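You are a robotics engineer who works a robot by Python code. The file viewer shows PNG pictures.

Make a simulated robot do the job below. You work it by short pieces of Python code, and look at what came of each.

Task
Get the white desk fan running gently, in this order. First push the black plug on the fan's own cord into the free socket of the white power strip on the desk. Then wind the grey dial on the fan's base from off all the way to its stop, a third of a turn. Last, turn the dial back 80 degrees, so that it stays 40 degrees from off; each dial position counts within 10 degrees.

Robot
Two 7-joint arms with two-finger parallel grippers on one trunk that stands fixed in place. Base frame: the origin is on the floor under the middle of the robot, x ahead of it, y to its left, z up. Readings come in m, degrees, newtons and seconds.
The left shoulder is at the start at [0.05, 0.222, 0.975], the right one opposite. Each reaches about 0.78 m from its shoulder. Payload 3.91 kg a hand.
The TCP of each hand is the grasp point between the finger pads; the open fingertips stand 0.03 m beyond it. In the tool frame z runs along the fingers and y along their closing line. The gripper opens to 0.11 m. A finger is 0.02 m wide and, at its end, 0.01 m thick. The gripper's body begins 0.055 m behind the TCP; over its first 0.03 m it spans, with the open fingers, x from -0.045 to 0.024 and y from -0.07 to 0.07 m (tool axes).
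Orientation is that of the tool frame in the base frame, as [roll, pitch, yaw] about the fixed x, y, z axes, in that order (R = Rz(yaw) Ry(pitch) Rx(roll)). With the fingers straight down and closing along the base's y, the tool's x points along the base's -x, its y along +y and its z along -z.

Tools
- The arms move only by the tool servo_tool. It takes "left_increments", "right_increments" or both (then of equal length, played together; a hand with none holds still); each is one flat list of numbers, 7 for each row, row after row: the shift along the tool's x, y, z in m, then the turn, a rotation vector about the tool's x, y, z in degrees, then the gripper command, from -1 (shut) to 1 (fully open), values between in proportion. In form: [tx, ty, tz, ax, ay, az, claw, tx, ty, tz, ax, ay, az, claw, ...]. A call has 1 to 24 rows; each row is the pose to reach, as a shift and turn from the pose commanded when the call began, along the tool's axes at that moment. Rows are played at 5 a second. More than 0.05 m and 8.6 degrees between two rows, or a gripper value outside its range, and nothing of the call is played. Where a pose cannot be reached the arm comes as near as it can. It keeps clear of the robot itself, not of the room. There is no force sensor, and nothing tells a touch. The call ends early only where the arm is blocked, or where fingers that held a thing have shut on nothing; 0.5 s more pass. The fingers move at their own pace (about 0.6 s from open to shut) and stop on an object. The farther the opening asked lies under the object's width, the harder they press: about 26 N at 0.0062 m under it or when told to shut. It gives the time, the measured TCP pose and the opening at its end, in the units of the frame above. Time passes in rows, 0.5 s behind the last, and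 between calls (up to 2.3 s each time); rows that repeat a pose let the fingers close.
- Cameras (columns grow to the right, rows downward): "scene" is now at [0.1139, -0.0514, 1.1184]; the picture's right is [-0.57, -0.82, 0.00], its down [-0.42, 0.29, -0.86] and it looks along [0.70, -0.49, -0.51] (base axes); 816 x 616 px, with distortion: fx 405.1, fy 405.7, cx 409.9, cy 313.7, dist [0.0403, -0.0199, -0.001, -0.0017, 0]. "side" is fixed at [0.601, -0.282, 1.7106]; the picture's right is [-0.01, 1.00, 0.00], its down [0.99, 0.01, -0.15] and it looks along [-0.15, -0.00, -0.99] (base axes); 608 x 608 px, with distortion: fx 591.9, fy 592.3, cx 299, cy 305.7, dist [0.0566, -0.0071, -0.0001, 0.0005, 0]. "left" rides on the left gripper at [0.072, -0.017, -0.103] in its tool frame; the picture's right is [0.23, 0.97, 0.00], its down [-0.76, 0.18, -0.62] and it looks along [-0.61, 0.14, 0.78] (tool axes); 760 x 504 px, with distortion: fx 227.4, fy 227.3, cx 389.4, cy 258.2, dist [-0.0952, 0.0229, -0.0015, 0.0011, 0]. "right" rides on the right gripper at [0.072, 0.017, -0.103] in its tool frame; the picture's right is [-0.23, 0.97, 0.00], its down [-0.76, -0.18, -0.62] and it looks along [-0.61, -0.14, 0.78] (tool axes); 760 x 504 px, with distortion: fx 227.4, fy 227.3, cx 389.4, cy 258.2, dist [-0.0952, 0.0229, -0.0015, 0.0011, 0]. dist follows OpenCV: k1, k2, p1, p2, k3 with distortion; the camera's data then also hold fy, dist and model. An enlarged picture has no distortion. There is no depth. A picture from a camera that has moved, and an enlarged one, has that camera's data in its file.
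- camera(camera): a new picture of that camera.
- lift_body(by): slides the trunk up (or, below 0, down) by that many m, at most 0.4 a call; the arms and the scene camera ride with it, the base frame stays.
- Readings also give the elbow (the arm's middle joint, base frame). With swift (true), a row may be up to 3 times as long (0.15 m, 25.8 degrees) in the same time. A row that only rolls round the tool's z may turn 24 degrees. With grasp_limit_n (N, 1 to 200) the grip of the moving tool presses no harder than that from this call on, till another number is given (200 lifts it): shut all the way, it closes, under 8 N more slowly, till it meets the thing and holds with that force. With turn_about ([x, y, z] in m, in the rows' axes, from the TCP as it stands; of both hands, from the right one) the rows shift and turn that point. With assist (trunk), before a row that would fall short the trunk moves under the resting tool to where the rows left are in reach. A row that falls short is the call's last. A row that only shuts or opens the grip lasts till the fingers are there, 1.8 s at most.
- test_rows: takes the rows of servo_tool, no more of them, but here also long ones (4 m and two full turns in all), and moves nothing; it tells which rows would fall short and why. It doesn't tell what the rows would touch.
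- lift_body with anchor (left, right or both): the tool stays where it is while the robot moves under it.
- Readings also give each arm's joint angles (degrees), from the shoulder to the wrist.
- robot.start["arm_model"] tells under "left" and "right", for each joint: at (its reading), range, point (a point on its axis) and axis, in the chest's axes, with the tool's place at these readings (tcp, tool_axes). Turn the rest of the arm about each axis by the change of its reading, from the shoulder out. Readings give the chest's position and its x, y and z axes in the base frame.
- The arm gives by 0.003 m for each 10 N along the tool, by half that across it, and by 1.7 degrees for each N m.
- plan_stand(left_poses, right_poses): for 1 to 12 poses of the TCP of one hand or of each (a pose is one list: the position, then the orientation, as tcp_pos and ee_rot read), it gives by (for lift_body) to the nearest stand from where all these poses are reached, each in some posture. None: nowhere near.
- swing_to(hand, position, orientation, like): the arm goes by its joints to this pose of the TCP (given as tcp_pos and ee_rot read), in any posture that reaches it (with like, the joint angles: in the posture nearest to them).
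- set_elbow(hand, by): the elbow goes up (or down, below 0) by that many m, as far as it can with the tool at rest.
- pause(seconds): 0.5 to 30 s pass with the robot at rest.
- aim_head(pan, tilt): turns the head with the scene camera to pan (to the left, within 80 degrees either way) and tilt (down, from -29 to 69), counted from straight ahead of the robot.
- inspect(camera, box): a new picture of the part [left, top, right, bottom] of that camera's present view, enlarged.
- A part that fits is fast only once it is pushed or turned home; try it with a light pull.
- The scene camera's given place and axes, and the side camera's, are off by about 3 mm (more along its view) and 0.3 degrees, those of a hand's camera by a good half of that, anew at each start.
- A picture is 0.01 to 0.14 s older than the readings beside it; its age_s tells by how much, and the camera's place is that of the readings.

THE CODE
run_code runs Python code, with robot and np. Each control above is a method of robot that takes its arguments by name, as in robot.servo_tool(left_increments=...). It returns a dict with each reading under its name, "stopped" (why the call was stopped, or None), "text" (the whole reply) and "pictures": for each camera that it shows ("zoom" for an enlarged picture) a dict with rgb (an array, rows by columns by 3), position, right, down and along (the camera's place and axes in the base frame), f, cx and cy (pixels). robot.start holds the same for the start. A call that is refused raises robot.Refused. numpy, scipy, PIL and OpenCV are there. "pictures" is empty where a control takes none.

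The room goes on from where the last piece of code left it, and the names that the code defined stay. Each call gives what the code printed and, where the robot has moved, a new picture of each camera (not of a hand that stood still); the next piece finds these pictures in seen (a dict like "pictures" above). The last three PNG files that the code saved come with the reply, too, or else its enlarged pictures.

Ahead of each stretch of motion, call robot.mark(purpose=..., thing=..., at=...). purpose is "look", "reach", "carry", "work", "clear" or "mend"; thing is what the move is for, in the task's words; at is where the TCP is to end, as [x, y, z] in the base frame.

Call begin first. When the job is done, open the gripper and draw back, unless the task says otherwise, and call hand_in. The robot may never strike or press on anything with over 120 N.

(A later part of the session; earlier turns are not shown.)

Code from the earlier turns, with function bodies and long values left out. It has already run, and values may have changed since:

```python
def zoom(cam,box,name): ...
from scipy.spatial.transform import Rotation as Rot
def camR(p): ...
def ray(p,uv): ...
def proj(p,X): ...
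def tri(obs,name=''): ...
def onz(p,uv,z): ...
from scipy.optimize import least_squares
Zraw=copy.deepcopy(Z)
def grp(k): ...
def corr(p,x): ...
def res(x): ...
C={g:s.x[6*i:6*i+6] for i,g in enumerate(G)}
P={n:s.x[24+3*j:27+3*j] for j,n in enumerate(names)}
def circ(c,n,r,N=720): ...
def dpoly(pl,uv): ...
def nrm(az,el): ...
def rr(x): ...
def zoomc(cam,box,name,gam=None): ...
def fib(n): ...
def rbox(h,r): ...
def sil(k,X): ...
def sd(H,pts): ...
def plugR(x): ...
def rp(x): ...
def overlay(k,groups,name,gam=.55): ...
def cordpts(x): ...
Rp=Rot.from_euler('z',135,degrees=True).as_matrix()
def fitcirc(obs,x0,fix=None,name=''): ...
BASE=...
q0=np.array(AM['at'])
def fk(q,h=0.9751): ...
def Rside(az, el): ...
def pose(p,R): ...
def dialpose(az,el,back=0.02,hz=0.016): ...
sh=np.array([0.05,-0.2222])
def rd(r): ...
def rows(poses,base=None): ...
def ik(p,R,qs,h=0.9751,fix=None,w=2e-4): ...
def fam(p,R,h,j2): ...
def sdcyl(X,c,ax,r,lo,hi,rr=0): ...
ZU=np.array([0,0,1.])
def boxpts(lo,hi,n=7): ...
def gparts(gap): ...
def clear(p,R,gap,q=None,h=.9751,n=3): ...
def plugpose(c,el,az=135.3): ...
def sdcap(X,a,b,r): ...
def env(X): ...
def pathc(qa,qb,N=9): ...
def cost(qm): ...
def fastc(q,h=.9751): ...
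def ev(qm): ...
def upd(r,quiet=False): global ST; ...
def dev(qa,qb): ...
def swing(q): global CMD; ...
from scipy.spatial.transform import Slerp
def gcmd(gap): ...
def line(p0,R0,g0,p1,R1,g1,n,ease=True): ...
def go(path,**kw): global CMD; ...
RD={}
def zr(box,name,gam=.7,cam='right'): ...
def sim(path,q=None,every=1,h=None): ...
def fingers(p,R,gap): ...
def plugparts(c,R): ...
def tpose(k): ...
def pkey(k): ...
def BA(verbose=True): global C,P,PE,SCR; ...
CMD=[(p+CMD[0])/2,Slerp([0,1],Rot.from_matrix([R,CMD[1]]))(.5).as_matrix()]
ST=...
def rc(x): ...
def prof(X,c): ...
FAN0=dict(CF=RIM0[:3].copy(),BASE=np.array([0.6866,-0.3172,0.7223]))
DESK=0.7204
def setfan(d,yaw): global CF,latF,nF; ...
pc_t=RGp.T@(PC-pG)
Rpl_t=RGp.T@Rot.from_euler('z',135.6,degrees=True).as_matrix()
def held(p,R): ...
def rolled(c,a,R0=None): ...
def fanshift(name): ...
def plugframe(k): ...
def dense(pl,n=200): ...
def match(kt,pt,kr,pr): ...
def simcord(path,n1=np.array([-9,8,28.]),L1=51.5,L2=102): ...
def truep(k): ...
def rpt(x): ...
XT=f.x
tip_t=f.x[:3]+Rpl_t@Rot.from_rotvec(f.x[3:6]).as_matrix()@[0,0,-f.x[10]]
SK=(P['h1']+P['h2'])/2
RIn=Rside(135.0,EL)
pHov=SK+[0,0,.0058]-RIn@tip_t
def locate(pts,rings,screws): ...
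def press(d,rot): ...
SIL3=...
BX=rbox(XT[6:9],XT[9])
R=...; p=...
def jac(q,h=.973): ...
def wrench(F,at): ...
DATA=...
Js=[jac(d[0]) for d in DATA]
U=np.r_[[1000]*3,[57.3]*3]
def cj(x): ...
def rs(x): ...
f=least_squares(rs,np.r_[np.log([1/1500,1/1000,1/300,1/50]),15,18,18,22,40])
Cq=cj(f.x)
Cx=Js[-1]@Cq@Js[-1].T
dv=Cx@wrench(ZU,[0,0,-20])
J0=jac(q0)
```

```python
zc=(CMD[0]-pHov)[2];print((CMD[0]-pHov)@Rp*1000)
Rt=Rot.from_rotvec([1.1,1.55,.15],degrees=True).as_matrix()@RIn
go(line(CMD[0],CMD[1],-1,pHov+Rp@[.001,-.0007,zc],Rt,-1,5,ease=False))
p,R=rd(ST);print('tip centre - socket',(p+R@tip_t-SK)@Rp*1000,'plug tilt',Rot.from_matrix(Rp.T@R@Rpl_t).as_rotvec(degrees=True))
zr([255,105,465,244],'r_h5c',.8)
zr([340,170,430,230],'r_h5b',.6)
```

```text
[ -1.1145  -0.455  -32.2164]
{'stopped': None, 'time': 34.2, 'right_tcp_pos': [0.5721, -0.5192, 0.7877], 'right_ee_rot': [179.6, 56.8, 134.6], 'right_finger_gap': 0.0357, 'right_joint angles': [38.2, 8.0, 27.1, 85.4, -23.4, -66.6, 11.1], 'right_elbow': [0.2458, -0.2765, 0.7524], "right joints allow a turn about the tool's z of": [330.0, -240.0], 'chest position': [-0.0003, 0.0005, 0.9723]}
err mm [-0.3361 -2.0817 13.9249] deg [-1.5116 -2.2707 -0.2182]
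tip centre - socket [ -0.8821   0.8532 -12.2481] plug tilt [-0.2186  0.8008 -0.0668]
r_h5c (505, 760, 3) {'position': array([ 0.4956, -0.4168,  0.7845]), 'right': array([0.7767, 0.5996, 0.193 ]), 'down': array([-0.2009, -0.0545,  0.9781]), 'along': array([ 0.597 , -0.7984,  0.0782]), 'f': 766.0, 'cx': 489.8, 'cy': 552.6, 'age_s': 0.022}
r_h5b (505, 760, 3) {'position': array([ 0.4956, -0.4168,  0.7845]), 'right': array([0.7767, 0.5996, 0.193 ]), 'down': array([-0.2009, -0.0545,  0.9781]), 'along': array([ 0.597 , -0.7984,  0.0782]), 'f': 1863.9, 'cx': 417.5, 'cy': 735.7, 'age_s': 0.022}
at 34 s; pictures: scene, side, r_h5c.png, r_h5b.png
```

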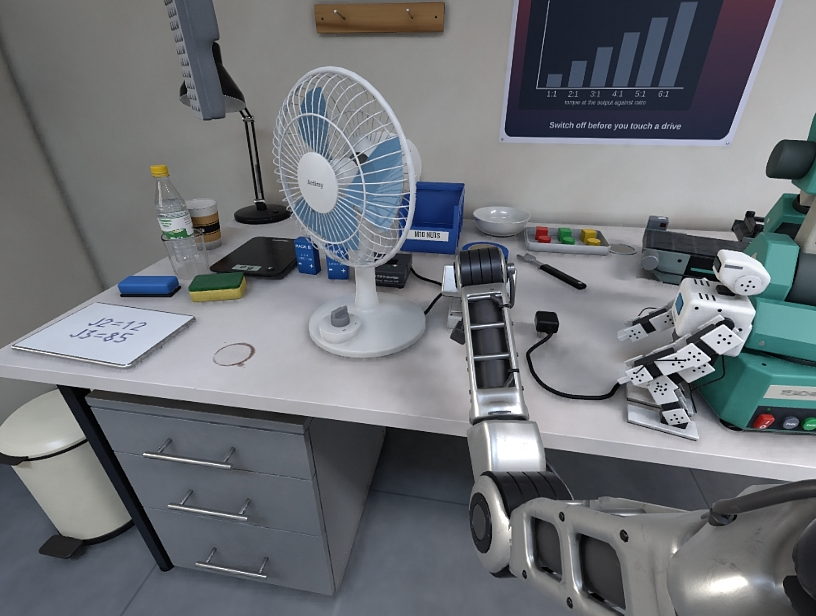

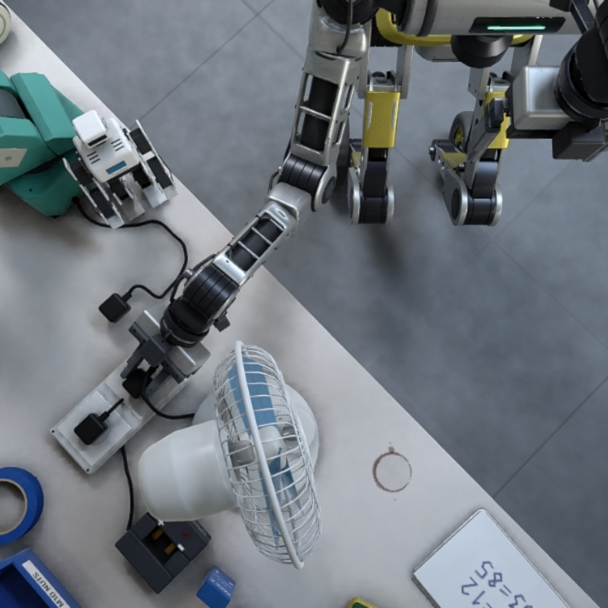

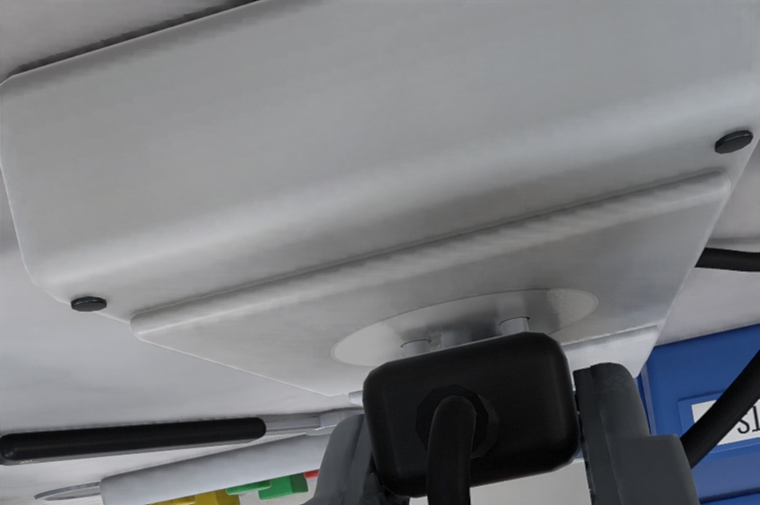

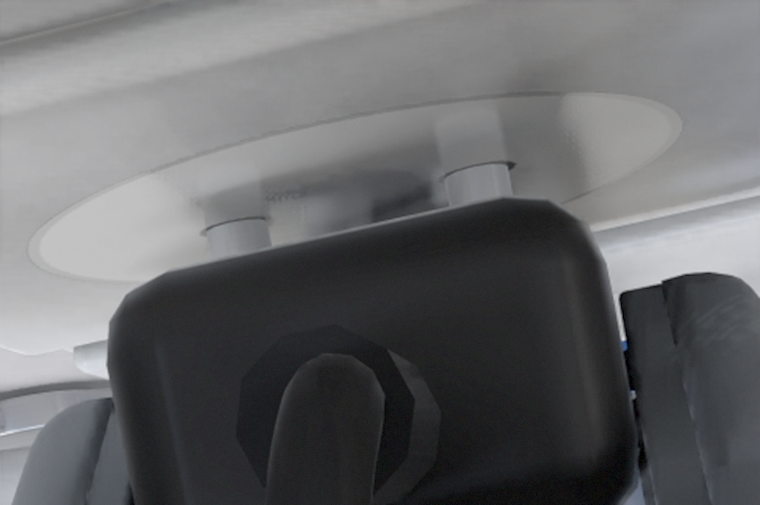

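```python
Rl_t=Rpl_t@Rot.from_rotvec(XT[3:6]).as_matrix()
def onpin(k,uv):
    p,R=tpose(k);o,d=ray(corr(Zraw[k],C['r']),uv);o=(R.T@(o-p)-XT[:3])@Rl_t;d=(R.T@d)@Rl_t
    return (o+d*(.0022-o[0])/d[0])*1000
for k,us in dict(r_h1b=[(497,214),(231,277)],r_h2b=[(506,272),(239,335)],r_h3b=[(473,148),(232,204)],r_h4b=[(477,162),(234,217)],r_h5b=[(477,166),(236,222)]).items():
    print(k,[onpin(k,u) for u in us])
zr([395,215,545,328],'s_h5',.6,cam='scene')
zr([100,340,210,450],'t_h5',.5,cam='side')
zr([110,150,230,230],'l_h5',.6,cam='left')
```

```text
r_h1b [array([  2.2   ,  -8.903 , -29.9762]), array([  2.2   ,   9.6666, -29.9535])]
r_h2b [array([  2.2   , -10.8396, -25.7193]), array([  2.2   ,   7.7357, -25.5951])]
r_h3b [array([  2.2   ,  -9.358 , -16.8432]), array([  2.2   ,   9.4145, -16.6083])]
r_h4b [array([  2.2   , -10.4577, -17.0455]), array([  2.2   ,   8.6871, -16.9107])]
r_h5b [array([  2.2   , -10.3579, -16.1882]), array([  2.2   ,   8.4151, -15.9155])]
s_h5 (612, 816, 3) {'position': array([ 0.113 , -0.0504,  1.1164]), 'right': array([-0.5709, -0.821 ,  0.0003]), 'down': array([-0.4212,  0.2925, -0.8585]), 'along': array([ 0.7048, -0.4902, -0.5128]), 'f': 2203.2, 'cx': 82.0, 'cy': 534.3, 'age_s': 0.034}
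t_h5 (608, 608, 3) {'position': array([ 0.601 , -0.282 ,  1.7106]), 'right': array([-0.01,  1.  ,  0.  ]), 'down': array([ 0.989 ,  0.0098, -0.1476]), 'along': array([-0.1476, -0.0015, -0.9891]), 'f': 3286.9, 'cx': 1099.3, 'cy': -189.3, 'age_s': 0.107}
l_h5 (505, 760, 3) {'position': array([ 0.267 , -0.0551,  1.2295]), 'right': array([-0.2287,  0.9735, -0.0021]), 'down': array([0.7598, 0.1798, 0.6247]), 'along': array([ 0.6085,  0.1412, -0.7808]), 'f': 1202.6, 'cx': 1645.8, 'cy': 646.1, 'age_s': 0.034}
at 34 s; pictures: s_h5.png, t_h5.png, l_h5.png
```

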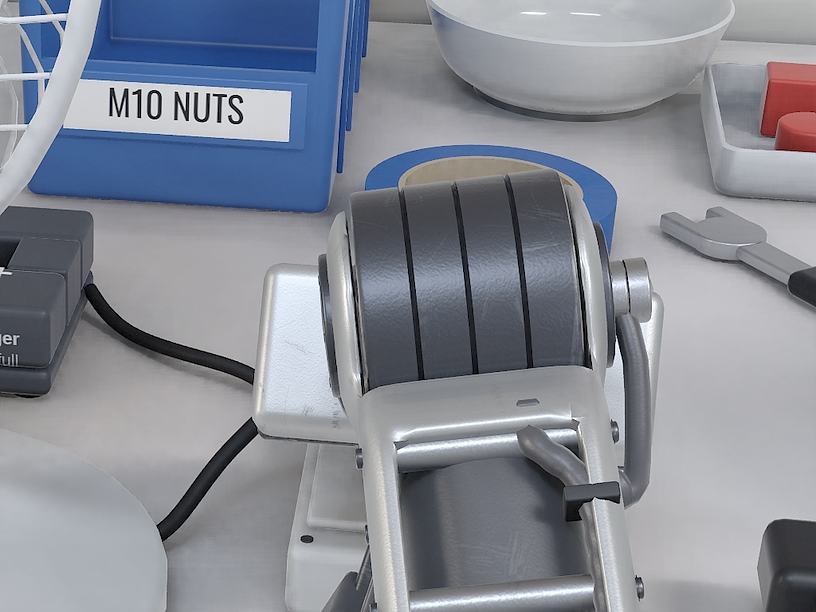

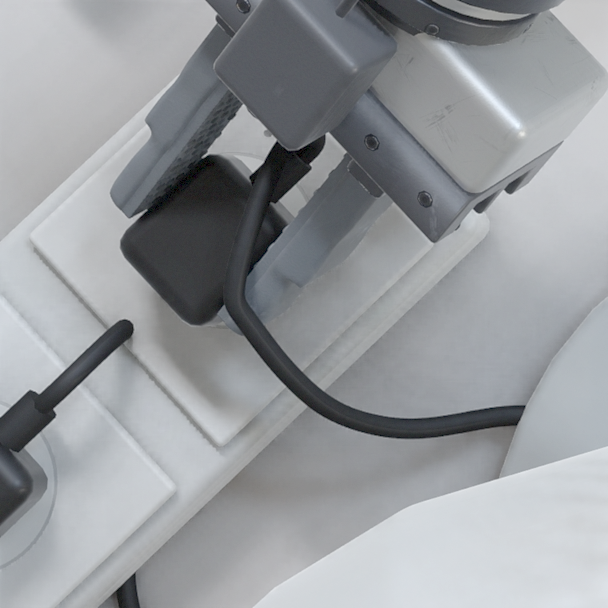

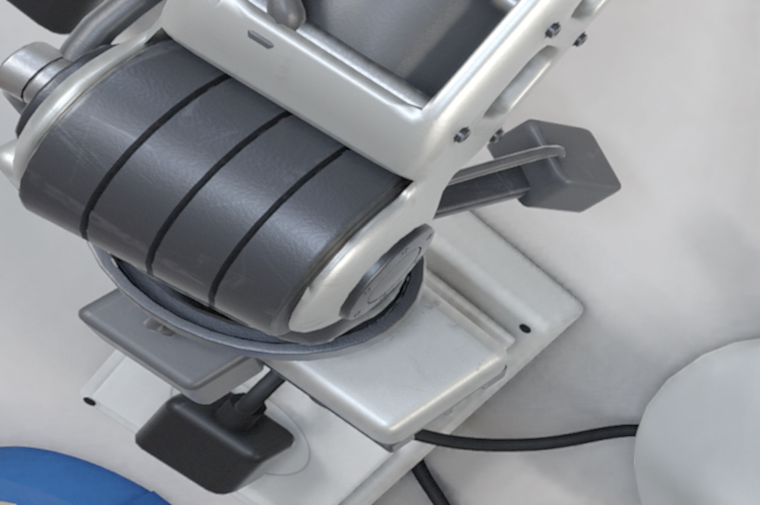

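```python
# fixed hand-camera mount: mean over all readings
ks=[k for k in RD if k[0]=='r'];uq={pkey(k):k for k in ks}.values()
MP=np.mean([tpose(k)[1].T@(Zraw[k]['position']-tpose(k)[0]) for k in uq],0);MR=Rot.from_matrix([tpose(k)[1].T@camR(Zraw[k]) for k in uq]).mean().as_matrix();print(MP)
def toolcam(k):
    q=dict(Zraw[k]);q['position']=MP;q['right'],q['down'],q['along']=MR.T;return corr(q,C['r'])
def onpin(k,uv):
    o,d=ray(toolcam(k),uv);o=(o-XT[:3])@Rl_t;d=d@Rl_t;return (o+d*(.0022-o[0])/d[0])*1000
for k,us in dict(r_h1b=[(497,214),(231,277)],r_h3b=[(473,148),(232,204)],r_h4b=[(477,162),(234,217)],r_h5b=[(477,166),(236,222)]).items():
    print(k,[onpin(k,u) for u in us])
def more(dz,dx=None,extra=0):
    return CMD[0]+Rp@[(.1*dz if dx is None else dx)/1000,0,-dz/1000],Rot.from_rotvec(np.array([.093,.126,0])*dz+[extra,extra,0],degrees=True).as_matrix()@CMD[1]
go(line(CMD[0],CMD[1],-1,*more(6,extra=.15),-1,4,ease=False))
p,R=rd(ST);print('tip centre - socket',(p+R@tip_t-SK)@Rp*1000,'plug tilt',Rot.from_matrix(Rp.T@R@Rpl_t).as_rotvec(degrees=True))
zr([255,105,465,244],'r_h6c',.8)
zr([340,170,430,230],'r_h6b',.6)
```

```text
[ 0.072   0.0176 -0.1042]
r_h1b [array([  2.2   ,  -9.6512, -29.9931]), array([  2.2   ,   8.9581, -29.9485])]
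r_h3b [array([  2.2   ,  -9.6513, -17.3479]), array([  2.2   ,   9.1226, -17.1201])]
r_h4b [array([  2.2   ,  -9.7636, -16.2835]), array([  2.2   ,   9.1542, -16.1386])]
r_h5b [array([  2.2   ,  -9.7119, -15.997 ]), array([  2.2   ,   9.0725, -15.7412])]
{'stopped': None, 'time': 35.3, 'right_tcp_pos': [0.572, -0.5181, 0.7814], 'right_ee_rot': [-179.6, 55.4, 134.9], 'right_finger_gap': 0.0358, 'right_joint angles': [38.5, 8.0, 27.1, 84.5, -23.8, -67.5, 11.2], 'right_elbow': [0.246, -0.2723, 0.753], "right joints allow a turn about the tool's z of": [320.0, -240.0], 'chest position': [-0.0003, 0.0005, 0.9722]}
err mm [-0.0118 -1.406  13.6249] deg [-1.5538 -1.8645 -0.5777]
tip centre - socket [  1.0938   0.6091 -18.9684] plug tilt [ 0.2249 -0.6002 -0.4304]
r_h6c (505, 760, 3) {'position': array([ 0.4959, -0.4153,  0.7814]), 'right': array([0.784 , 0.5927, 0.1847]), 'down': array([-0.1812, -0.0661,  0.9812]), 'along': array([ 0.5938, -0.8027,  0.0556]), 'f': 766.0, 'cx': 489.8, 'cy': 552.6, 'age_s': 0.018}
r_h6b (505, 760, 3) {'position': array([ 0.4959, -0.4153,  0.7814]), 'right': array([0.784 , 0.5927, 0.1847]), 'down': array([-0.1812, -0.0661,  0.9812]), 'along': array([ 0.5938, -0.8027,  0.0556]), 'f': 1863.9, 'cx': 417.5, 'cy': 735.7, 'age_s': 0.018}
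at 35 s; pictures: scene, right, side, r_h6c.png, r_h6b.png
```

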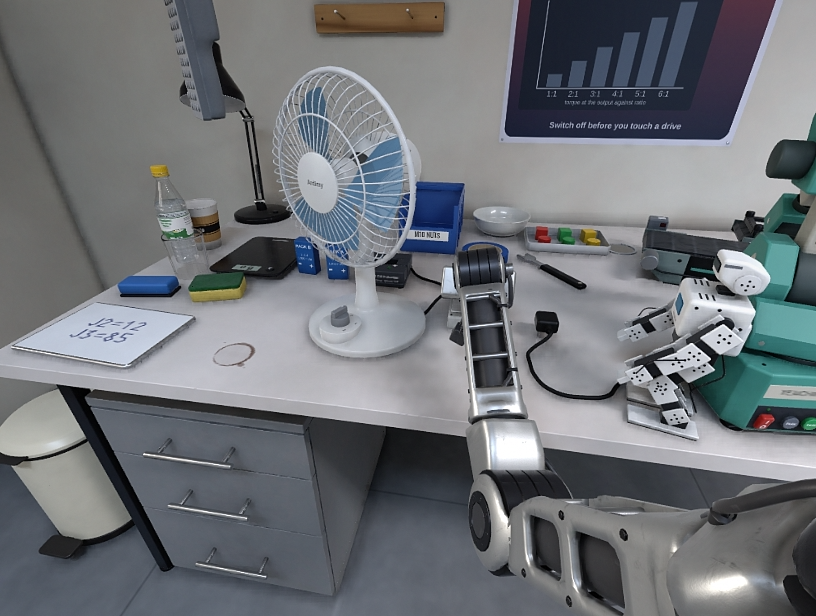

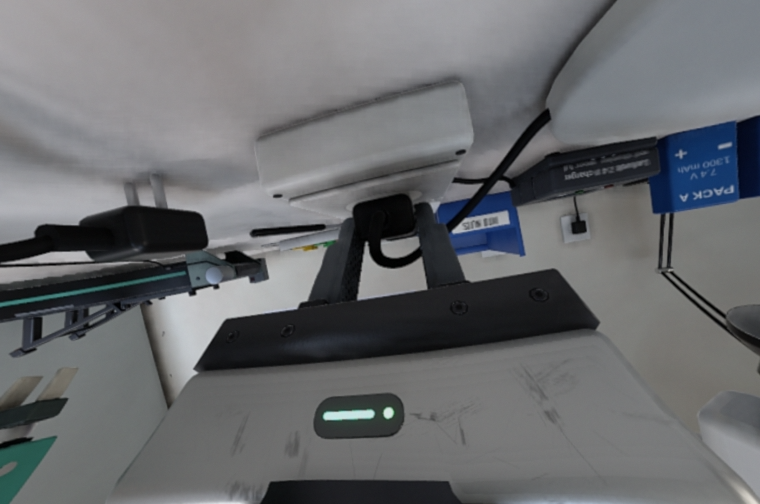

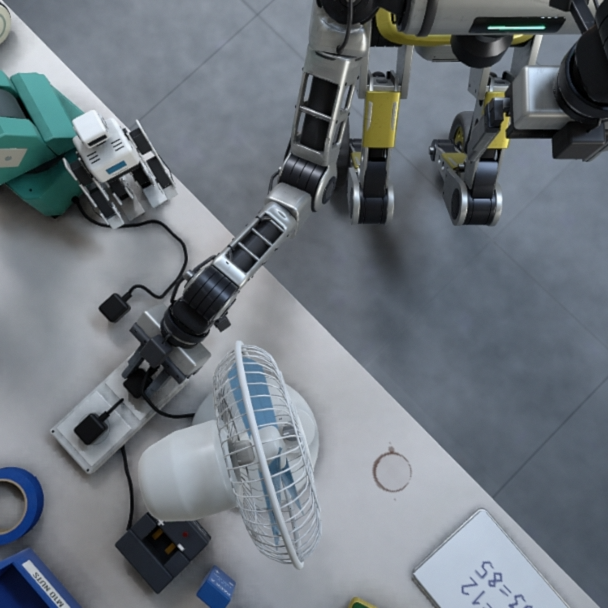

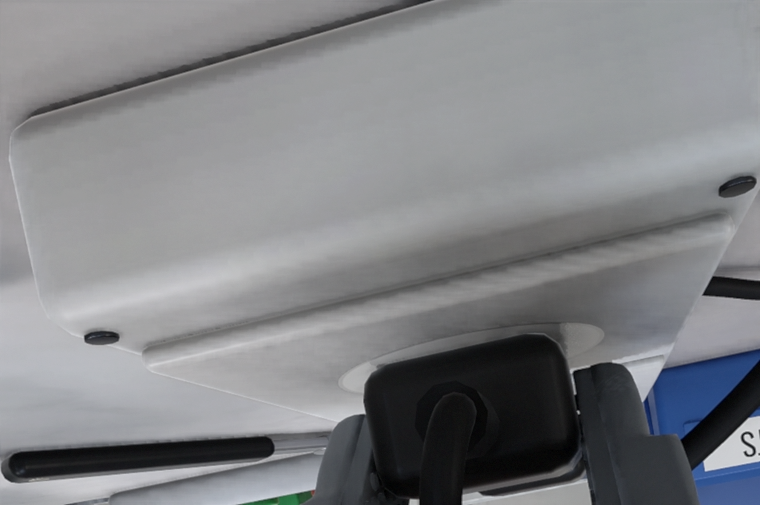

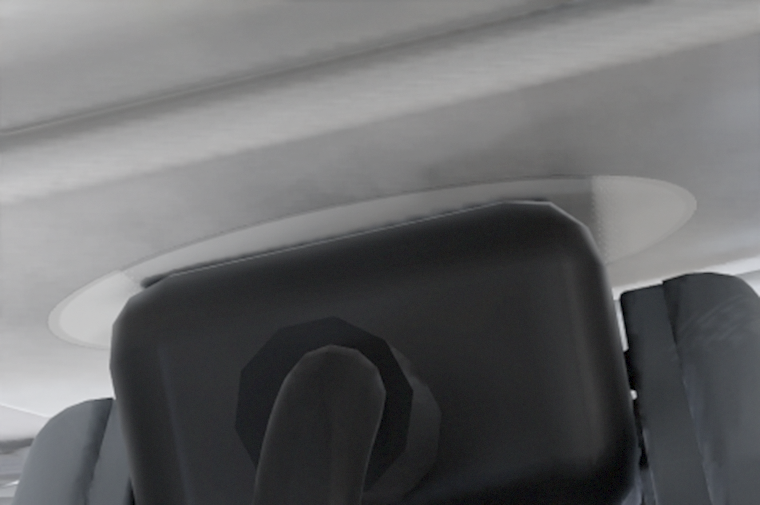

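```python
pA,RA=rd(ST)
pRest=pA+[.0005,0,.001];RRest=Slerp([0,1],Rot.from_matrix([RA,RIn]))(.4).as_matrix()
pPull=pRest+Rp@[-.0005,0,.0035];RPull=Rot.from_rotvec(np.array([.093,.126,0])*-3.5,degrees=True).as_matrix()@RRest
robot.mark(purpose='work',thing="black plug: light pull to check that it holds",at=[float(v) for v in pRest])
go(line(CMD[0],CMD[1],-1,pPull,RPull,-1,5))
p,R=rd(ST);print('tip centre - socket',(p+R@tip_t-SK)@Rp*1000,'plug tilt',Rot.from_matrix(Rp.T@R@Rpl_t).as_rotvec(degrees=True))
zr([340,170,430,230],'r_h7b',.6)
zr([295,285,395,360],'s_d1',.9,cam='scene')
zr([255,395,335,475],'t_d1',.9,cam='side')
```

```text
{'stopped': None, 'time': 36.6, 'right_tcp_pos': [0.5718, -0.5179, 0.7813], 'right_ee_rot': [-179.8, 55.5, 134.8], 'right_finger_gap': 0.0356, 'right_joint angles': [38.4, 7.9, 27.0, 85.1, -23.8, -67.7, 11.3], 'right_elbow': [0.2454, -0.2733, 0.7522], "right joints allow a turn about the tool's z of": [330.0, -250.0], 'chest position': [0.0008, -0.0, 0.9713]}
err mm [-1.0536  0.5536 -4.6   ] deg [ 0.4413  0.5232 -0.1071]
tip centre - socket [  1.2961   0.4988 -19.0382] plug tilt [ 0.1117 -0.5002 -0.3653]
r_h7b (505, 760, 3) {'position': array([ 0.4959, -0.4151,  0.7812]), 'right': array([0.7842, 0.5921, 0.1855]), 'down': array([-0.1825, -0.0655,  0.981 ]), 'along': array([ 0.5931, -0.8031,  0.0567]), 'f': 1863.9, 'cx': 417.5, 'cy': 735.7, 'age_s': 0.047}
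s_d1 (612, 816, 3) {'position': array([ 0.1143, -0.0517,  1.1159]), 'right': array([-0.5709, -0.821 , -0.0001]), 'down': array([-0.4225,  0.2939, -0.8574]), 'along': array([ 0.704 , -0.4894, -0.5147]), 'f': 3314.3, 'cx': 936.8, 'cy': 234.0, 'age_s': 0.026}
t_d1 (608, 608, 3) {'position': array([ 0.601 , -0.282 ,  1.7106]), 'right': array([-0.01,  1.  ,  0.  ]), 'down': array([ 0.989 ,  0.0098, -0.1476]), 'along': array([-0.1476, -0.0015, -0.9891]), 'f': 4505.7, 'cx': 334.4, 'cy': -676.2, 'age_s': 0.098}
at 37 s; pictures: scene, side, r_h7b.png, s_d1.png, t_d1.png
```

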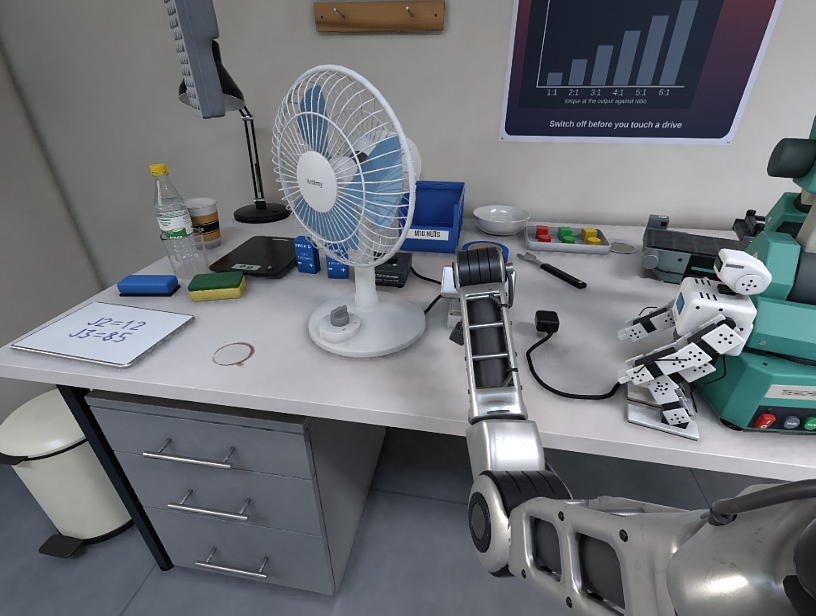

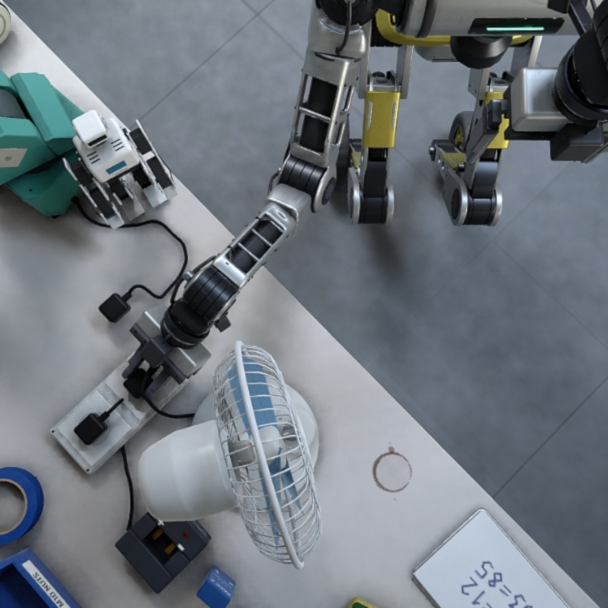

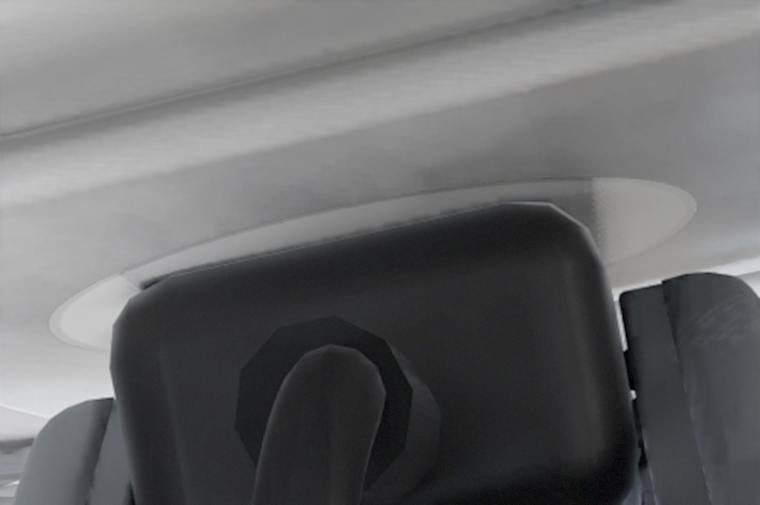

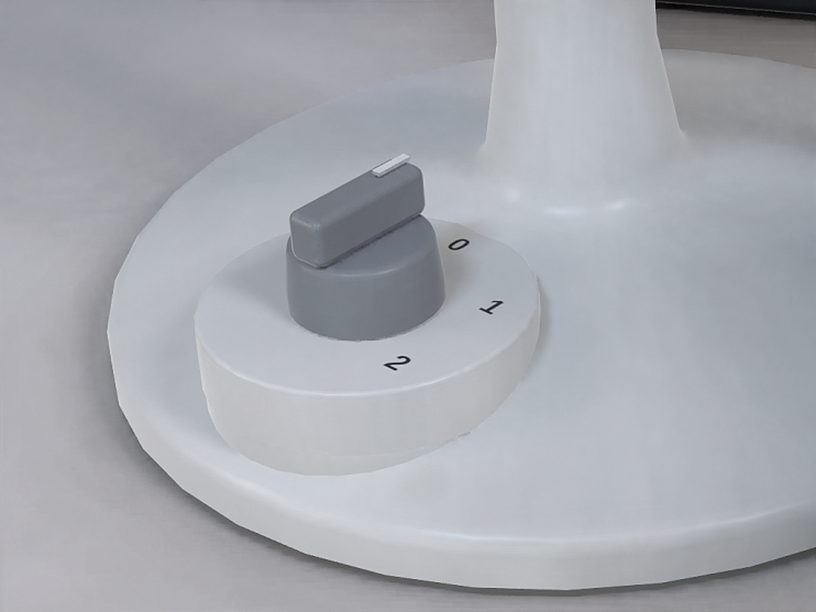

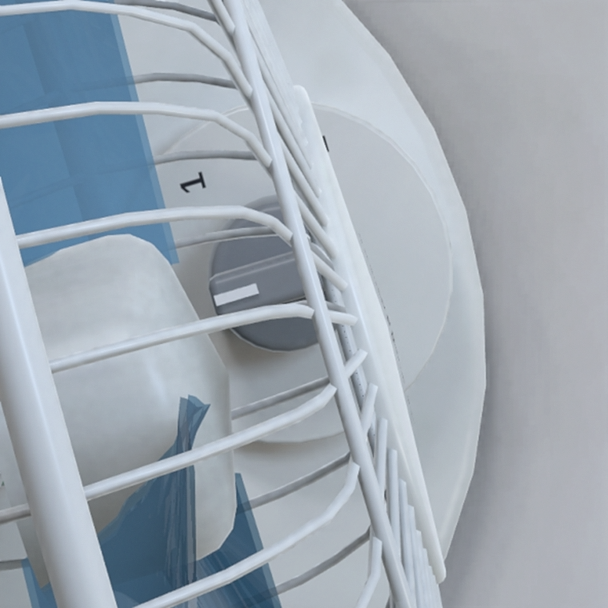

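```python
N2={'n0':(458.5,244),'n1':(492,307.5),'n2':(398,364)}
for k,uv in N2.items(): X=onz('s_d1',uv,.7586);print(k,X,(X-P[k])*1000)
tri(dict(s_d1=(492,307.5),t_d1=(194,182)),'n1')
m1=tri(dict(s_d1=(376,172),t_d1=(258,288)),'mark in');m2=tri(dict(s_d1=(406.5,155.5),t_d1=(215,300)),'mark out')
# the knob's shape, from the views before the fan slid
def cone(x): return np.r_[circ(x[:3],ZU,x[3],90),circ(x[:3]+[0,0,x[5]],ZU,x[4],90)]
KS={'s_dial':[(271,350),(290,368),(330,376),(380,370),(415,352),(427,330),(422,295),(416,268),(266,320),(265,295)],
'r_dial':[(473,350),(490,328),(520,319),(548,323),(560,340),(565,358),(476,372)],
'r_dial2':[(440,260),(410,279),(385,296),(478,362),(450,374),(422,385),(463,285),(477,325)],
'r_dial3':[(226,274),(232,308),(238,334),(505,178),(506,220),(503,262),(300,231),(400,197)]}
f=least_squares(lambda x:np.r_[np.concatenate([sd(sil(k,cone(np.r_[x,.016]))[0],KS[k]) for k in KS])],[.669,-.253,.7586,.016,.0145],x_scale=1e-3);KN=np.r_[f.x,.016];print('knob',KN,f.fun.std())
for k,uv in [('r_dial3',(503,272)),('r_dial3',(511,328)),('r_dial3',(239,343)),('r_dial3',(243,394)),('r_dial2',(383,299)),('r_dial2',(343,318)),('r_dial2',(416,387)),('r_dial2',(378,408))]:
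    o,d=ray(k,uv);l0=np.cross(nrm(np.radians(105),0),ZU);X=o+d*((KN[:3]-o)@l0/(d@l0))-KN[:3];print(k,uv,'r',round(np.linalg.norm(X[:2])*1000,1),'h',round(X[2]*1000,1))
KS2={'s_d1':[(289,308),(305,329),(345,340),(395,337),(430,319),(445,296),(440,258),(434,232),(287,285),(286,260)],'t_d1':[(209,272),(218,240),(245,208),(270,197),(250,344),(280,351),(310,347),(228,330)]}
f=least_squares(lambda x:np.r_[np.concatenate([sd(sil(k,cone(np.r_[x,KN[3:]]))[0],KS2[k]) for k in KS2]),(x[2]-KN[2])*5e3],[.657,-.288,.7586],x_scale=1e-3);print('dial now',f.x,np.round(f.fun,1));DC=f.x.copy()
for k,uvs in dict(r_dial2=[(370,186),(300,220),(240,254),(172,298),(60,382),(315,45),(240,108),(170,158),(80,228)],r_dial3=[(86,360),(73,420),(74,500)],s_dial=[(487,0),(652,0),(490,100),(660,100),(484,180),(686,170)]).items()  :
    for uv in uvs:
        o,d=ray(k,uv);B=FAN0['BASE'];t=(B-o)[:2]@d[:2]/(d[:2]@d[:2]);X=o+t*d-B;print(k,'col z',round(X[2]+B[2],3),'r',round(np.linalg.norm(X[:2])*1000,1),'az',round(np.degrees(np.arctan2(X[1],X[0]))))
```

```text
n0 [ 0.6649 -0.3134  0.7586] [-11.2766 -34.449   -0.1809]
n1 [ 0.6385 -0.3071  0.7586] [-11.9921 -35.1706   0.0857]
n2 [ 0.6305 -0.2818  0.7586] [-12.9146 -35.4187  -0.0964]
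n1 [ 0.6383 -0.3072  0.7587] res mm [np.float64(0.2), np.float64(0.2)]
mark in [ 0.6579 -0.2935  0.7858] res mm [np.float64(0.1), np.float64(0.1)]
mark out [ 0.6605 -0.3019  0.7857] res mm [np.float64(0.3), np.float64(0.3)]
knob [ 0.6687 -0.2532  0.7584  0.0157  0.0148  0.016 ] 1.3573538770941316
r_dial3 (503, 272) r 15.0 h 15.6
r_dial3 (511, 328) r 15.3 h 25.2
r_dial3 (239, 343) r 15.8 h 14.3
r_dial3 (243, 394) r 16.1 h 24.9
r_dial2 (383, 299) r 13.8 h 14.7
r_dial2 (343, 318) r 14.9 h 25.2
r_dial2 (416, 387) r 14.3 h 15.0
r_dial2 (378, 408) r 14.7 h 25.4
dial now [ 0.6567 -0.2881  0.7581] [ 0.7  0.1 -0.3  1.5  0.1  0.2  0.6 -1.3  1.5  1.2  0.7 -0.7  0.2  0.8  0.5 -1.6 -1.2  3.6 -1.1]
r_dial2 col z 0.766 r 22.5 az 98
r_dial2 col z 0.784 r 19.5 az 97
r_dial2 col z 0.801 r 18.1 az 97
r_dial2 col z 0.823 r 17.7 az 97
r_dial2 col z 0.865 r 20.4 az 98
r_dial2 col z 0.767 r 17.6 az -89
r_dial2 col z 0.788 r 16.4 az -89
r_dial2 col z 0.809 r 17.3 az -89
r_dial2 col z 0.839 r 17.1 az -89
r_dial3 col z 0.764 r 23.2 az 82
r_dial3 col z 0.779 r 19.3 az 81
r_dial3 col z 0.799 r 17.6 az 81
s_dial col z 0.81 r 17.0 az 67
s_dial col z 0.807 r 16.8 az -116
s_dial col z 0.787 r 18.6 az 67
s_dial col z 0.783 r 16.8 az -116
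s_dial col z 0.768 r 21.7 az 67
s_dial col z 0.766 r 21.2 az -117
at 37 s; pictures: none, as the robot has not moved
```

```python
DC=np.array([.6567,-.2881,.7584]);setfan(np.array([-.0105,-.0342,0]),1.7)
env0=env
def sdbox(X,c,R,h):
    q=np.abs((X-c)@R)-h;return np.minimum(q.max(1),0)+np.linalg.norm(np.maximum(q,0),axis=1)
def env(X):
    o=env0(X);o['col']=sdcyl(X,BASE[:3],ZU,.0185,0,.22)
    o['strip']=sdbox(X,SK+Rp@[-.05,0,-.017],Rp,np.array([.105,.048,.017]));o['plug']=sdbox(X,SK+Rp@[.015,0,.017],Rp,np.array([.035,.018,.017]))
    o['plat']=sdcyl(X,DC,ZU,.0355,-.03,0);o['knob']=sdcyl(X,DC,ZU,.0157,0,.0255)+.02
    return o
def gparts(gap):
    g=gap/2;F=np.r_[boxpts([-.01,g,0],[.01,g+.01,.03]),boxpts([-.011,g,-.05],[.011,g+.015,0]),boxpts([-.015,g,-.07],[.015,g+.016,-.045])]
    return dict(fing=(np.r_[F,F*[1,-1,1]],0),body=(boxpts([-.024,-.057,-.11],[.024,.057,-.055],17),0),block=(boxpts([-.046,-.017,-.11],[-.02,.017,-.055]),0),
     cam=(np.array([[.08,.019,-.113]]),.025),wrist=(np.array([[0,0,z] for z in np.linspace(-.13,-.19,5)]),.04))
for el in (20,25,30):
  for az in (232,228,222,200,180,150,105):
    e=np.radians(el);back=.0215;hz=.0025+(.03-back)*np.sin(e)+.01*np.cos(e)
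    p,R=dialpose(az,el,back,hz);w=p-R[:,2]*.19
    print(el,az,round(np.linalg.norm(w[:2]-sh),3),round(w[2],3),[c for c in clear(p,R,.032,n=8) if c[2] not in('knob','plat')][:4])
```

```text
20 232 0.533 0.846 [(-1, 'cam', 'desk'), (5, 'fing', 'col'), (6, 'cam', 'base'), (7, 'body', 'col')]
20 228 0.52 0.846 [(-1, 'cam', 'desk'), (7, 'fing', 'col'), (11, 'body', 'col'), (11, 'cam', 'base')]
20 222 0.5 0.846 [(-1, 'cam', 'desk'), (11, 'fing', 'col'), (15, 'block', 'cage'), (17, 'body', 'col')]
20 200 0.441 0.846 [(-1, 'cam', 'desk'), (17, 'fing', 'base'), (19, 'block', 'cage'), (19, 'fing', 'col')]
20 180 0.413 0.846 [(-1, 'cam', 'desk'), (17, 'fing', 'base'), (20, 'fing', 'col'), (24, 'block', 'cage')]
20 150 0.436 0.846 [(-1, 'cam', 'desk'), (17, 'fing', 'base'), (23, 'fing', 'col'), (33, 'block', 'cageS')]
20 105 0.569 0.846 [(-1, 'cam', 'desk'), (17, 'fing', 'base'), (38, 'fing', 'col'), (40, 'fing', 'desk')]
25 232 0.535 0.863 [(3, 'body', 'col'), (5, 'block', 'cage'), (5, 'fing', 'col'), (11, 'block', 'cageS')]
25 228 0.522 0.863 [(5, 'block', 'cage'), (7, 'body', 'col'), (7, 'fing', 'col'), (12, 'cam', 'desk')]
25 222 0.503 0.863 [(6, 'block', 'cage'), (11, 'fing', 'col'), (12, 'cam', 'desk'), (13, 'body', 'col')]
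25 200 0.446 0.863 [(12, 'block', 'cage'), (12, 'cam', 'desk'), (17, 'fing', 'base'), (18, 'fing', 'col')]
25 180 0.42 0.863 [(12, 'cam', 'desk'), (17, 'block', 'cage'), (17, 'fing', 'base'), (20, 'fing', 'col')]
25 150 0.442 0.863 [(13, 'cam', 'desk'), (17, 'fing', 'base'), (23, 'fing', 'col'), (25, 'block', 'cageS')]
25 105 0.57 0.863 [(12, 'cam', 'desk'), (17, 'fing', 'base'), (37, 'fing', 'col'), (40, 'fing', 'desk')]
30 232 0.537 0.88 [(-5, 'block', 'cage'), (-2, 'body', 'col'), (0, 'block', 'cageS'), (5, 'fing', 'col')]
30 228 0.525 0.88 [(-4, 'block', 'cage'), (2, 'body', 'col'), (3, 'block', 'cageS'), (6, 'wrist', 'cage')]
30 222 0.507 0.88 [(-3, 'block', 'cage'), (6, 'block', 'cageS'), (8, 'body', 'col'), (8, 'wrist', 'cage')]
30 200 0.453 0.88 [(3, 'block', 'cage'), (13, 'block', 'cageS'), (16, 'wrist', 'cage'), (17, 'fing', 'base')]
30 180 0.429 0.88 [(10, 'block', 'cage'), (13, 'block', 'cageS'), (17, 'fing', 'base'), (19, 'fing', 'col')]
30 150 0.449 0.88 [(17, 'fing', 'base'), (18, 'block', 'cageS'), (22, 'block', 'cage'), (22, 'fing', 'col')]
30 105 0.57 0.88 [(17, 'fing', 'base'), (26, 'cam', 'desk'), (37, 'block', 'cage'), (37, 'fing', 'col')]
at 37 s; pictures: none, as the robot has not moved
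```

```python
def tritool(obs,name):
    A=np.zeros((3,3));b=np.zeros(3);rs=[]
    for k,uv in obs.items():
        o,d=ray(k,uv);p,R=truep(k) if pkey(k) in PE else tpose(k);o=R.T@(o-p);d=R.T@d;M=np.eye(3)-np.outer(d,d);A+=M;b+=M@o;rs.append((o,M))
    X=np.linalg.solve(A,b);print(name,X*1000,[round(1000*float(np.linalg.norm(M@(X-o))),1) for o,M in rs])
tritool(dict(t_g2=(279,242),t_rgrip=(247,356),t_m2=(289,183),t_m3=(124,167),t_pre=(296,204)),'block front -y')
tritool(dict(t_g2=(354,321),t_rgrip=(354,356),t_m2=(325,233),t_m3=(214,209),t_pre=(352,265)),'block front +y')
tritool(dict(t_g2=(208,117),t_m3=(9,72),t_pre=(243,130),t_m2=(180,210)),'rail corner -y')
tritool(dict(t_g2=(492,409),t_m3=(331,226),t_pre=(443,332),t_rgrip=(497,296)),'rail corner +y')
CS={'s_c2':[(640,341),(703,378),(711,371),(752,292),(685,258)],'l_h5':[(490,143),(532,119),(590,131),(622,188),(583,212),(524,204)],'l_c2':[(366,256),(388,244),(422,248),(441,280),(420,294),(390,293)]}
def camB(x): return MP+(x[:3]+rbox(x[3:6],.002))@MR.T
f=least_squares(lambda x:np.r_[np.concatenate([sd(sil(k,tpose(k)[0]+camB(x)@tpose(k)[1].T)[0],CS[k]) for k in CS]),(x-[0,0,-.012,.012,.012,.01])/.004],[0,0,-.012,.012,.012,.01],x_scale=1e-3);print(f.x*1000,f.fun.std());CAMB=camB(f.x)
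for el in (16,18,20,22,25):
    e=np.radians(el);back=.0215;hz=.0025+(.03-back)*np.sin(e)+.01*np.cos(e);p,R=dialpose(180,el,back,hz);print(el,(p+CAMB@R.T)[:,2].min()-DESK)
```

```text
block front -y [-35.0003 -15.8694 -58.6612] [2.4, 6.5, 10.5, 3.9, 2.7]
block front +y [-33.5253  12.7792 -51.0314] [2.5, 4.0, 9.7, 6.4, 5.4]
rail corner -y [-23.7633 -54.8087 -59.1544] [0.5, 0.4, 0.2, 0.1]
rail corner +y [-22.815   54.9925 -58.6174] [0.2, 0.1, 0.1, 0.1]
[  0.9766  -0.1088 -13.6175  13.1707  10.9446  12.2492] 1.9823726707926599
16 -0.0032671623864817256
18 0.0025177346590800065
20 0.008348907244240311
22 0.014219250983427134
25 0.02308255636012191
at 37 s; pictures: none, as the robot has not moved
```

```python
BS={'t_g2':[(279,242),(285,225),(345,160),(380,140),(458,215),(455,228),(365,316),(354,321),(315,283)],
't_m3':[(124,167),(130,140),(160,90),(187,56),(275,97),(272,140),(250,168),(216,208),(170,190)],
't_m2':[(289,183),(300,165),(345,113),(420,115),(444,150),(420,182),(390,215),(328,234),(306,208)],
't_rgrip':[(229,290),(232,232),(247,355),(300,357),(354,355),(358,295),(348,235)],'t_m1':[(367,205),(385,178),(420,135),(403,253),(440,243),(385,230)]}
def blk(x): return x[:3]+rbox(x[3:6],.003)@Rot.from_euler('y',x[6]).as_matrix().T
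f=least_squares(lambda x:np.concatenate([sd(sil(k,truep(k)[0]+blk(x)@truep(k)[1].T)[0],BS[k]) for k in BS]),[-.036,0,-.08,.012,.016,.02,.1],x_scale=[1e-3]*6+[.03]);BLK=blk(f.x)
print(f.x*1000,f.fun.std(),BLK.min(0),BLK.max(0))
BLK=np.r_[BLK[::10],BLK[::10]*[1,0,1]];CAMB=CAMB[::10]
def gparts(gap):
    g=gap/2;F=np.r_[boxpts([-.01,g,0],[.01,g+.01,.03]),boxpts([-.011,g,-.05],[.011,g+.014,0]),boxpts([-.015,g,-.07],[.015,g+.016,-.048])]
    return dict(fing=(np.r_[F,F*[1,-1,1]],0),body=(boxpts([-.024,-.056,-.11],[.024,.056,-.058],17),0),block=(BLK,0),
     cam=(CAMB,0),wrist=(np.array([[0,0,z] for z in np.linspace(-.13,-.19,5)]),.04))
def dpose(az,el=22,back=.0215,dz=0):
    e=np.radians(el);return dialpose(az,el,back,.0025+dz+(.03-back)*np.sin(e)+.01*np.cos(e))
for el in (21,22,24):
  for az in (232,228,224,200,180,105):
    p,R=dpose(az,el);print(el,az,[c for c in clear(p,R,.032,n=8) if c[2] not in('knob','plat')][:5])
# posture over the whole plan
h=.88
q=np.array(ST['right_joint angles'])
pOut=pRest+Rp@[.075,0,.012]
q=sim(line(pRest,RRest,0,pOut,RRest,0,3),q,every=3)
for hh in np.linspace(.971,h,5): q,_=ik(pOut,RRest,q,hh)
print(np.round(q),fk(q,h)[2][3])
for A0 in (228,):
    p1,R1=dpose(A0);pPre=p1+nrm(np.radians(A0),np.radians(10))*.05
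    qq=sim(line(pOut,RRest,-.2,pPre,R1,-.2,12),q,every=2,h=h)
    qq=sim([(*dpose(a),-1) for a in np.linspace(A0,102,22)],qq,every=3,h=h)
```

```text
[-34.337   -0.0061 -79.4046  10.9166  15.86    17.4495 -20.401 ] 1.2120174230634506 [-0.0455 -0.0159 -0.097 ] [-0.0231  0.0158 -0.0618]
21 232 [(6, 'fing', 'col'), (9, 'body', 'col'), (11, 'cam', 'desk'), (12, 'block', 'cage'), (16, 'cam', 'base')]
21 228 [(8, 'fing', 'col'), (11, 'cam', 'desk'), (13, 'block', 'cage'), (13, 'body', 'col'), (17, 'fing', 'base')]
21 224 [(11, 'cam', 'desk'), (11, 'fing', 'col'), (14, 'block', 'cage'), (17, 'body', 'col'), (17, 'fing', 'base')]
21 200 [(11, 'cam', 'desk'), (17, 'fing', 'base'), (19, 'block', 'cage'), (20, 'fing', 'col'), (29, 'block', 'cageS')]
21 180 [(11, 'cam', 'desk'), (17, 'fing', 'base'), (20, 'fing', 'col'), (25, 'block', 'cage'), (28, 'block', 'cageS')]
21 105 [(11, 'cam', 'desk'), (17, 'fing', 'base'), (38, 'fing', 'col'), (40, 'fing', 'desk'), (57, 'block', 'cage')]
22 232 [(6, 'fing', 'col'), (8, 'body', 'col'), (11, 'block', 'cage'), (14, 'cam', 'desk'), (17, 'cam', 'base')]
22 228 [(8, 'fing', 'col'), (11, 'block', 'cage'), (12, 'body', 'col'), (14, 'cam', 'desk'), (17, 'fing', 'base')]
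22 224 [(11, 'fing', 'col'), (12, 'block', 'cage'), (14, 'cam', 'desk'), (16, 'body', 'col'), (17, 'fing', 'base')]
22 200 [(14, 'cam', 'desk'), (17, 'block', 'cage'), (17, 'fing', 'base'), (20, 'fing', 'col'), (27, 'block', 'cageS')]
22 180 [(14, 'cam', 'desk'), (17, 'fing', 'base'), (20, 'fing', 'col'), (24, 'block', 'cage'), (27, 'block', 'cageS')]
22 105 [(14, 'cam', 'desk'), (17, 'fing', 'base'), (38, 'fing', 'col'), (40, 'fing', 'desk'), (56, 'block', 'cage')]
24 232 [(6, 'body', 'col'), (6, 'fing', 'col'), (8, 'block', 'cage'), (16, 'block', 'cageS'), (17, 'fing', 'base')]
24 228 [(8, 'fing', 'col'), (9, 'block', 'cage'), (10, 'body', 'col'), (17, 'block', 'cageS'), (17, 'fing', 'base')]
24 224 [(10, 'block', 'cage'), (11, 'fing', 'col'), (14, 'body', 'col'), (17, 'fing', 'base'), (19, 'block', 'cageS')]
24 200 [(14, 'block', 'cage'), (17, 'fing', 'base'), (19, 'fing', 'col'), (20, 'cam', 'desk'), (24, 'block', 'cageS')]
24 180 [(17, 'fing', 'base'), (20, 'cam', 'desk'), (20, 'fing', 'col'), (21, 'block', 'cage'), (23, 'block', 'cageS')]
24 105 [(17, 'fing', 'base'), (20, 'cam', 'desk'), (38, 'fing', 'col'), (40, 'fing', 'desk'), (53, 'block', 'cage')]
2 [ 30.   1.  25. 105. -26. -77.   9.] 0.0 [ 0.2154 -0.2353  0.7234] [(14, 'fing', 'plug'), (23, 'fing', 'strip'), (49, 'fing', 'desk')]
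[ 43.   4.  22. 106. -28. -90.   4.] [ 0.264  -0.251   0.6742]
1 [ 41.   4.  24. 108. -17. -89.  -3.] 0.0 [ 0.2589 -0.253   0.6693] [(9, 'fing', 'plug'), (21, 'fing', 'strip'), (43, 'fing', 'base')]
3 [ 40.   6.  28. 108.   0. -89. -13.] 0.0 [ 0.2551 -0.26    0.6667] [(14, 'fing', 'plug'), (18, 'fing', 'strip'), (28, 'fing', 'base')]
5 [ 41.   8.  31. 103.  19. -90. -26.] 0.0 [ 0.2573 -0.2716  0.6713] [(26, 'fing', 'base'), (29, 'fing', 'strip'), (31, 'fore', 'desk')]
7 [ 45.  10.  33.  93.  34. -93. -39.] 0.0 [ 0.2674 -0.2851  0.6857] [(15, 'fore', 'desk'), (24, 'fing', 'base'), (33, 'cam', 'desk')]
9 [ 50.  13.  33.  80.  45. -97. -52.] 0.0 [ 0.2814 -0.2981  0.7078] [(7, 'fore', 'desk'), (15, 'fing', 'col'), (25, 'fing', 'base')]
11 [  55.   15.   31.   68.   50. -100.  -61.] 0.0 [ 0.2932 -0.3081  0.7301] [(7, 'fing', 'col'), (9, 'fore', 'desk'), (18, 'fing', 'plat')]
2 [ 51.   6.  28.  77.  40. -88. -52.] 0.0 [ 0.2904 -0.264   0.7085] [(3, 'fing', 'plat'), (12, 'fore', 'desk'), (14, 'block', 'cage')]
5 [ 45.  -2.  26.  91.  24. -79. -39.] 0.0 [ 0.2737 -0.2228  0.6827] [(3, 'fing', 'plat'), (14, 'cam', 'desk'), (17, 'fing', 'base')]
8 [ 42. -10.  22.  97.   1. -70. -25.] 0.0 [ 0.2619 -0.1774  0.6749] [(3, 'fing', 'plat'), (14, 'cam', 'desk'), (17, 'fing', 'base')]
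11 [ 43. -19.  19.  96. -26. -62.  -8.] 0.0 [ 0.256  -0.1332  0.6836] [(3, 'fing', 'plat'), (15, 'cam', 'desk'), (17, 'fing', 'base')]
14 [ 46. -23.  17.  87. -55. -60.  18.] 0.0 [ 0.2607 -0.1112  0.7004] [(3, 'fing', 'plat'), (17, 'fing', 'base'), (20, 'cam', 'desk')]
17 [ 53. -22.  13.  71. -76. -70.  44.] 0.0 [ 0.2822 -0.1151  0.7264] [(3, 'fing', 'plat'), (17, 'cam', 'desk'), (17, 'fing', 'base')]
20 [ 66. -18.  13.  43. -86. -85.  69.] 0.0 [ 0.3176 -0.1329  0.7832] [(3, 'fing', 'plat'), (14, 'cam', 'desk'), (17, 'fing', 'base')]
21 [ 75. -16.  14.  25. -86. -90.  80.] 0.0 [ 0.3328 -0.1454  0.8244] [(3, 'fing', 'plat'), (14, 'cam', 'desk'), (17, 'fing', 'base')]
at 37 s; pictures: none, as the robot has not moved
```

```python
def sweep(q,h,azs):
    Q=[];cl={}
    for a in azs:
        p,R=dpose(a);q,e=ik(p,R,q,h);Q.append(q);J=fk(q,h)[2];X=np.r_[np.linspace(J[3],J[5],15),np.linspace(J[1],J[3],6)]
        for k,d in env(X).items(): cl[k]=min(cl.get(k,1e3),round((d.min()-.045)*1000))
    return np.array(Q),cl
for h in (.87,.89,.91):
  for j2 in (12,20,28):
    q,e=ik(*dpose(226),np.array([55,j2,20,68,50,-95,-55.]),h,{1:j2},1e-6)
    Q,cl=sweep(q,h,np.r_[np.linspace(226,103,16),np.linspace(111,186,10)])
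    print(h,np.round(q),fk(q,h)[2][3],'min',np.round(Q.min(0)),'max',np.round(Q.max(0)),{k:cl[k] for k in('desk','toy','lhand')})
```

```text
0.87 [ 56.  12.  26.  65.  48. -92. -58.] [ 0.3007 -0.2926  0.7246] min [ 41. -20.   7.  29. -82. -92. -58.] max [ 74.  12.  26.  98.  48. -63.  77.] {'desk': 6, 'toy': 95, 'lhand': 198}
0.87 [ 53.  20.  13.  65.  62. -85. -53.] [ 0.2849 -0.3283  0.7198] min [ 39. -13.  -4.  29. -70. -94. -53.] max [ 73.  20.  13.  98.  62. -69.  77.] {'desk': -4, 'toy': 72, 'lhand': 202}
0.87 [ 52.  28.   1.  65.  74. -77. -50.] [ 0.2702 -0.3621  0.7254] min [ 39. -10. -15.  29. -59. -97. -50.] max [ 74.  28.   1.  98.  74. -65.  79.] {'desk': -5, 'toy': 47, 'lhand': 204}
0.89 [ 54.  12.  26.  65.  49. -91. -60.] [ 0.295  -0.2926  0.7351] min [ 38. -22.  10.  28. -85. -91. -60.] max [ 72.  12.  26.  97.  49. -59.  79.] {'desk': 12, 'toy': 92, 'lhand': 188}
0.89 [ 51.  20.  13.  65.  63. -83. -55.] [ 0.279  -0.3282  0.731 ] min [ 37. -14.  -2.  28. -74. -92. -55.] max [ 72.  20.  13.  97.  63. -66.  79.] {'desk': 4, 'toy': 68, 'lhand': 192}
0.89 [ 50.  28.   0.  65.  75. -76. -52.] [ 0.2646 -0.3621  0.7372] min [ 36. -10. -13.  28. -62. -95. -52.] max [ 72.  28.   1.  97.  75. -63.  81.] {'desk': 3, 'toy': 42, 'lhand': 195}
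0.91 [ 52.  12.  26.  64.  50. -89. -62.] [ 0.2893 -0.2926  0.7465] min [ 36. -23.  11.  27. -87. -89. -62.] max [ 71.  12.  26.  97.  50. -54.  82.] {'desk': 19, 'toy': 89, 'lhand': 176}
0.91 [ 49.  20.  13.  64.  64. -82. -57.] [ 0.2733 -0.3282  0.743 ] min [ 34. -15.   1.  27. -77. -91. -57.] max [ 71.  20.  13.  97.  64. -62.  82.] {'desk': 12, 'toy': 64, 'lhand': 180}
0.91 [ 48.  28.   0.  64.  76. -74. -54.] [ 0.2592 -0.3619  0.7499] min [ 34. -11. -10.  27. -65. -93. -54.] max [ 71.  28.   1.  97.  76. -60.  83.] {'desk': 12, 'toy': 38, 'lhand': 184}
at 37 s; pictures: none, as the robot has not moved
```

```python
pR=pRest-[0,0,.0008]
pOut=pR+Rp@[.078,-.002,.014]
robot.mark(purpose='clear',thing="black plug on the fan's cord",at=[float(v) for v in pOut])
path=[(pR,RRest,-1),(pR,RRest,gcmd(.040)),(pR,RRest,gcmd(.048))]+line(pR,RRest,gcmd(.048),pOut,RRest,gcmd(.048),7)
go(path)
fanshift('')
zr([100,340,210,450],'t_o1',.5,cam='side')
zr([290,130,530,290],'r_o1',.6)
```

```text
{'stopped': None, 'time': 39.0, 'right_tcp_pos': [0.517, -0.4615, 0.7962], 'right_ee_rot': [-179.9, 55.9, 134.7], 'right_finger_gap': 0.0486, 'right_joint angles': [29.8, 0.4, 24.6, 105.8, -26.6, -77.3, 9.5], 'right_elbow': [0.2115, -0.2325, 0.7239], "right joints allow a turn about the tool's z of": [80.0, -250.0], 'chest position': [0.0004, 0.0003, 0.9715]}
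err mm [-1.7599  0.0315  0.6   ] deg [-0.1287 -0.2394 -0.1245]
fan shift since (x,y mm) [(0.0, -0.49, 0.98), (0.0, -0.49, 0.97)]
t_o1 (608, 608, 3) {'position': array([ 0.601 , -0.282 ,  1.7106]), 'right': array([-0.01,  1.  ,  0.  ]), 'down': array([ 0.989 ,  0.0098, -0.1476]), 'along': array([-0.1476, -0.0015, -0.9891]), 'f': 3286.9, 'cx': 1099.3, 'cy': -189.3, 'age_s': 0.073}
r_o1 (505, 760, 3) {'position': array([ 0.4405, -0.3599,  0.7955]), 'right': array([0.7825, 0.5941, 0.1865]), 'down': array([-0.1875, -0.0608,  0.9804]), 'along': array([ 0.5938, -0.8021,  0.0638]), 'f': 679.1, 'cx': 313.2, 'cy': 405.6, 'age_s': 0.022}
at 39 s; pictures: scene, right, side, t_o1.png, r_o1.png
```

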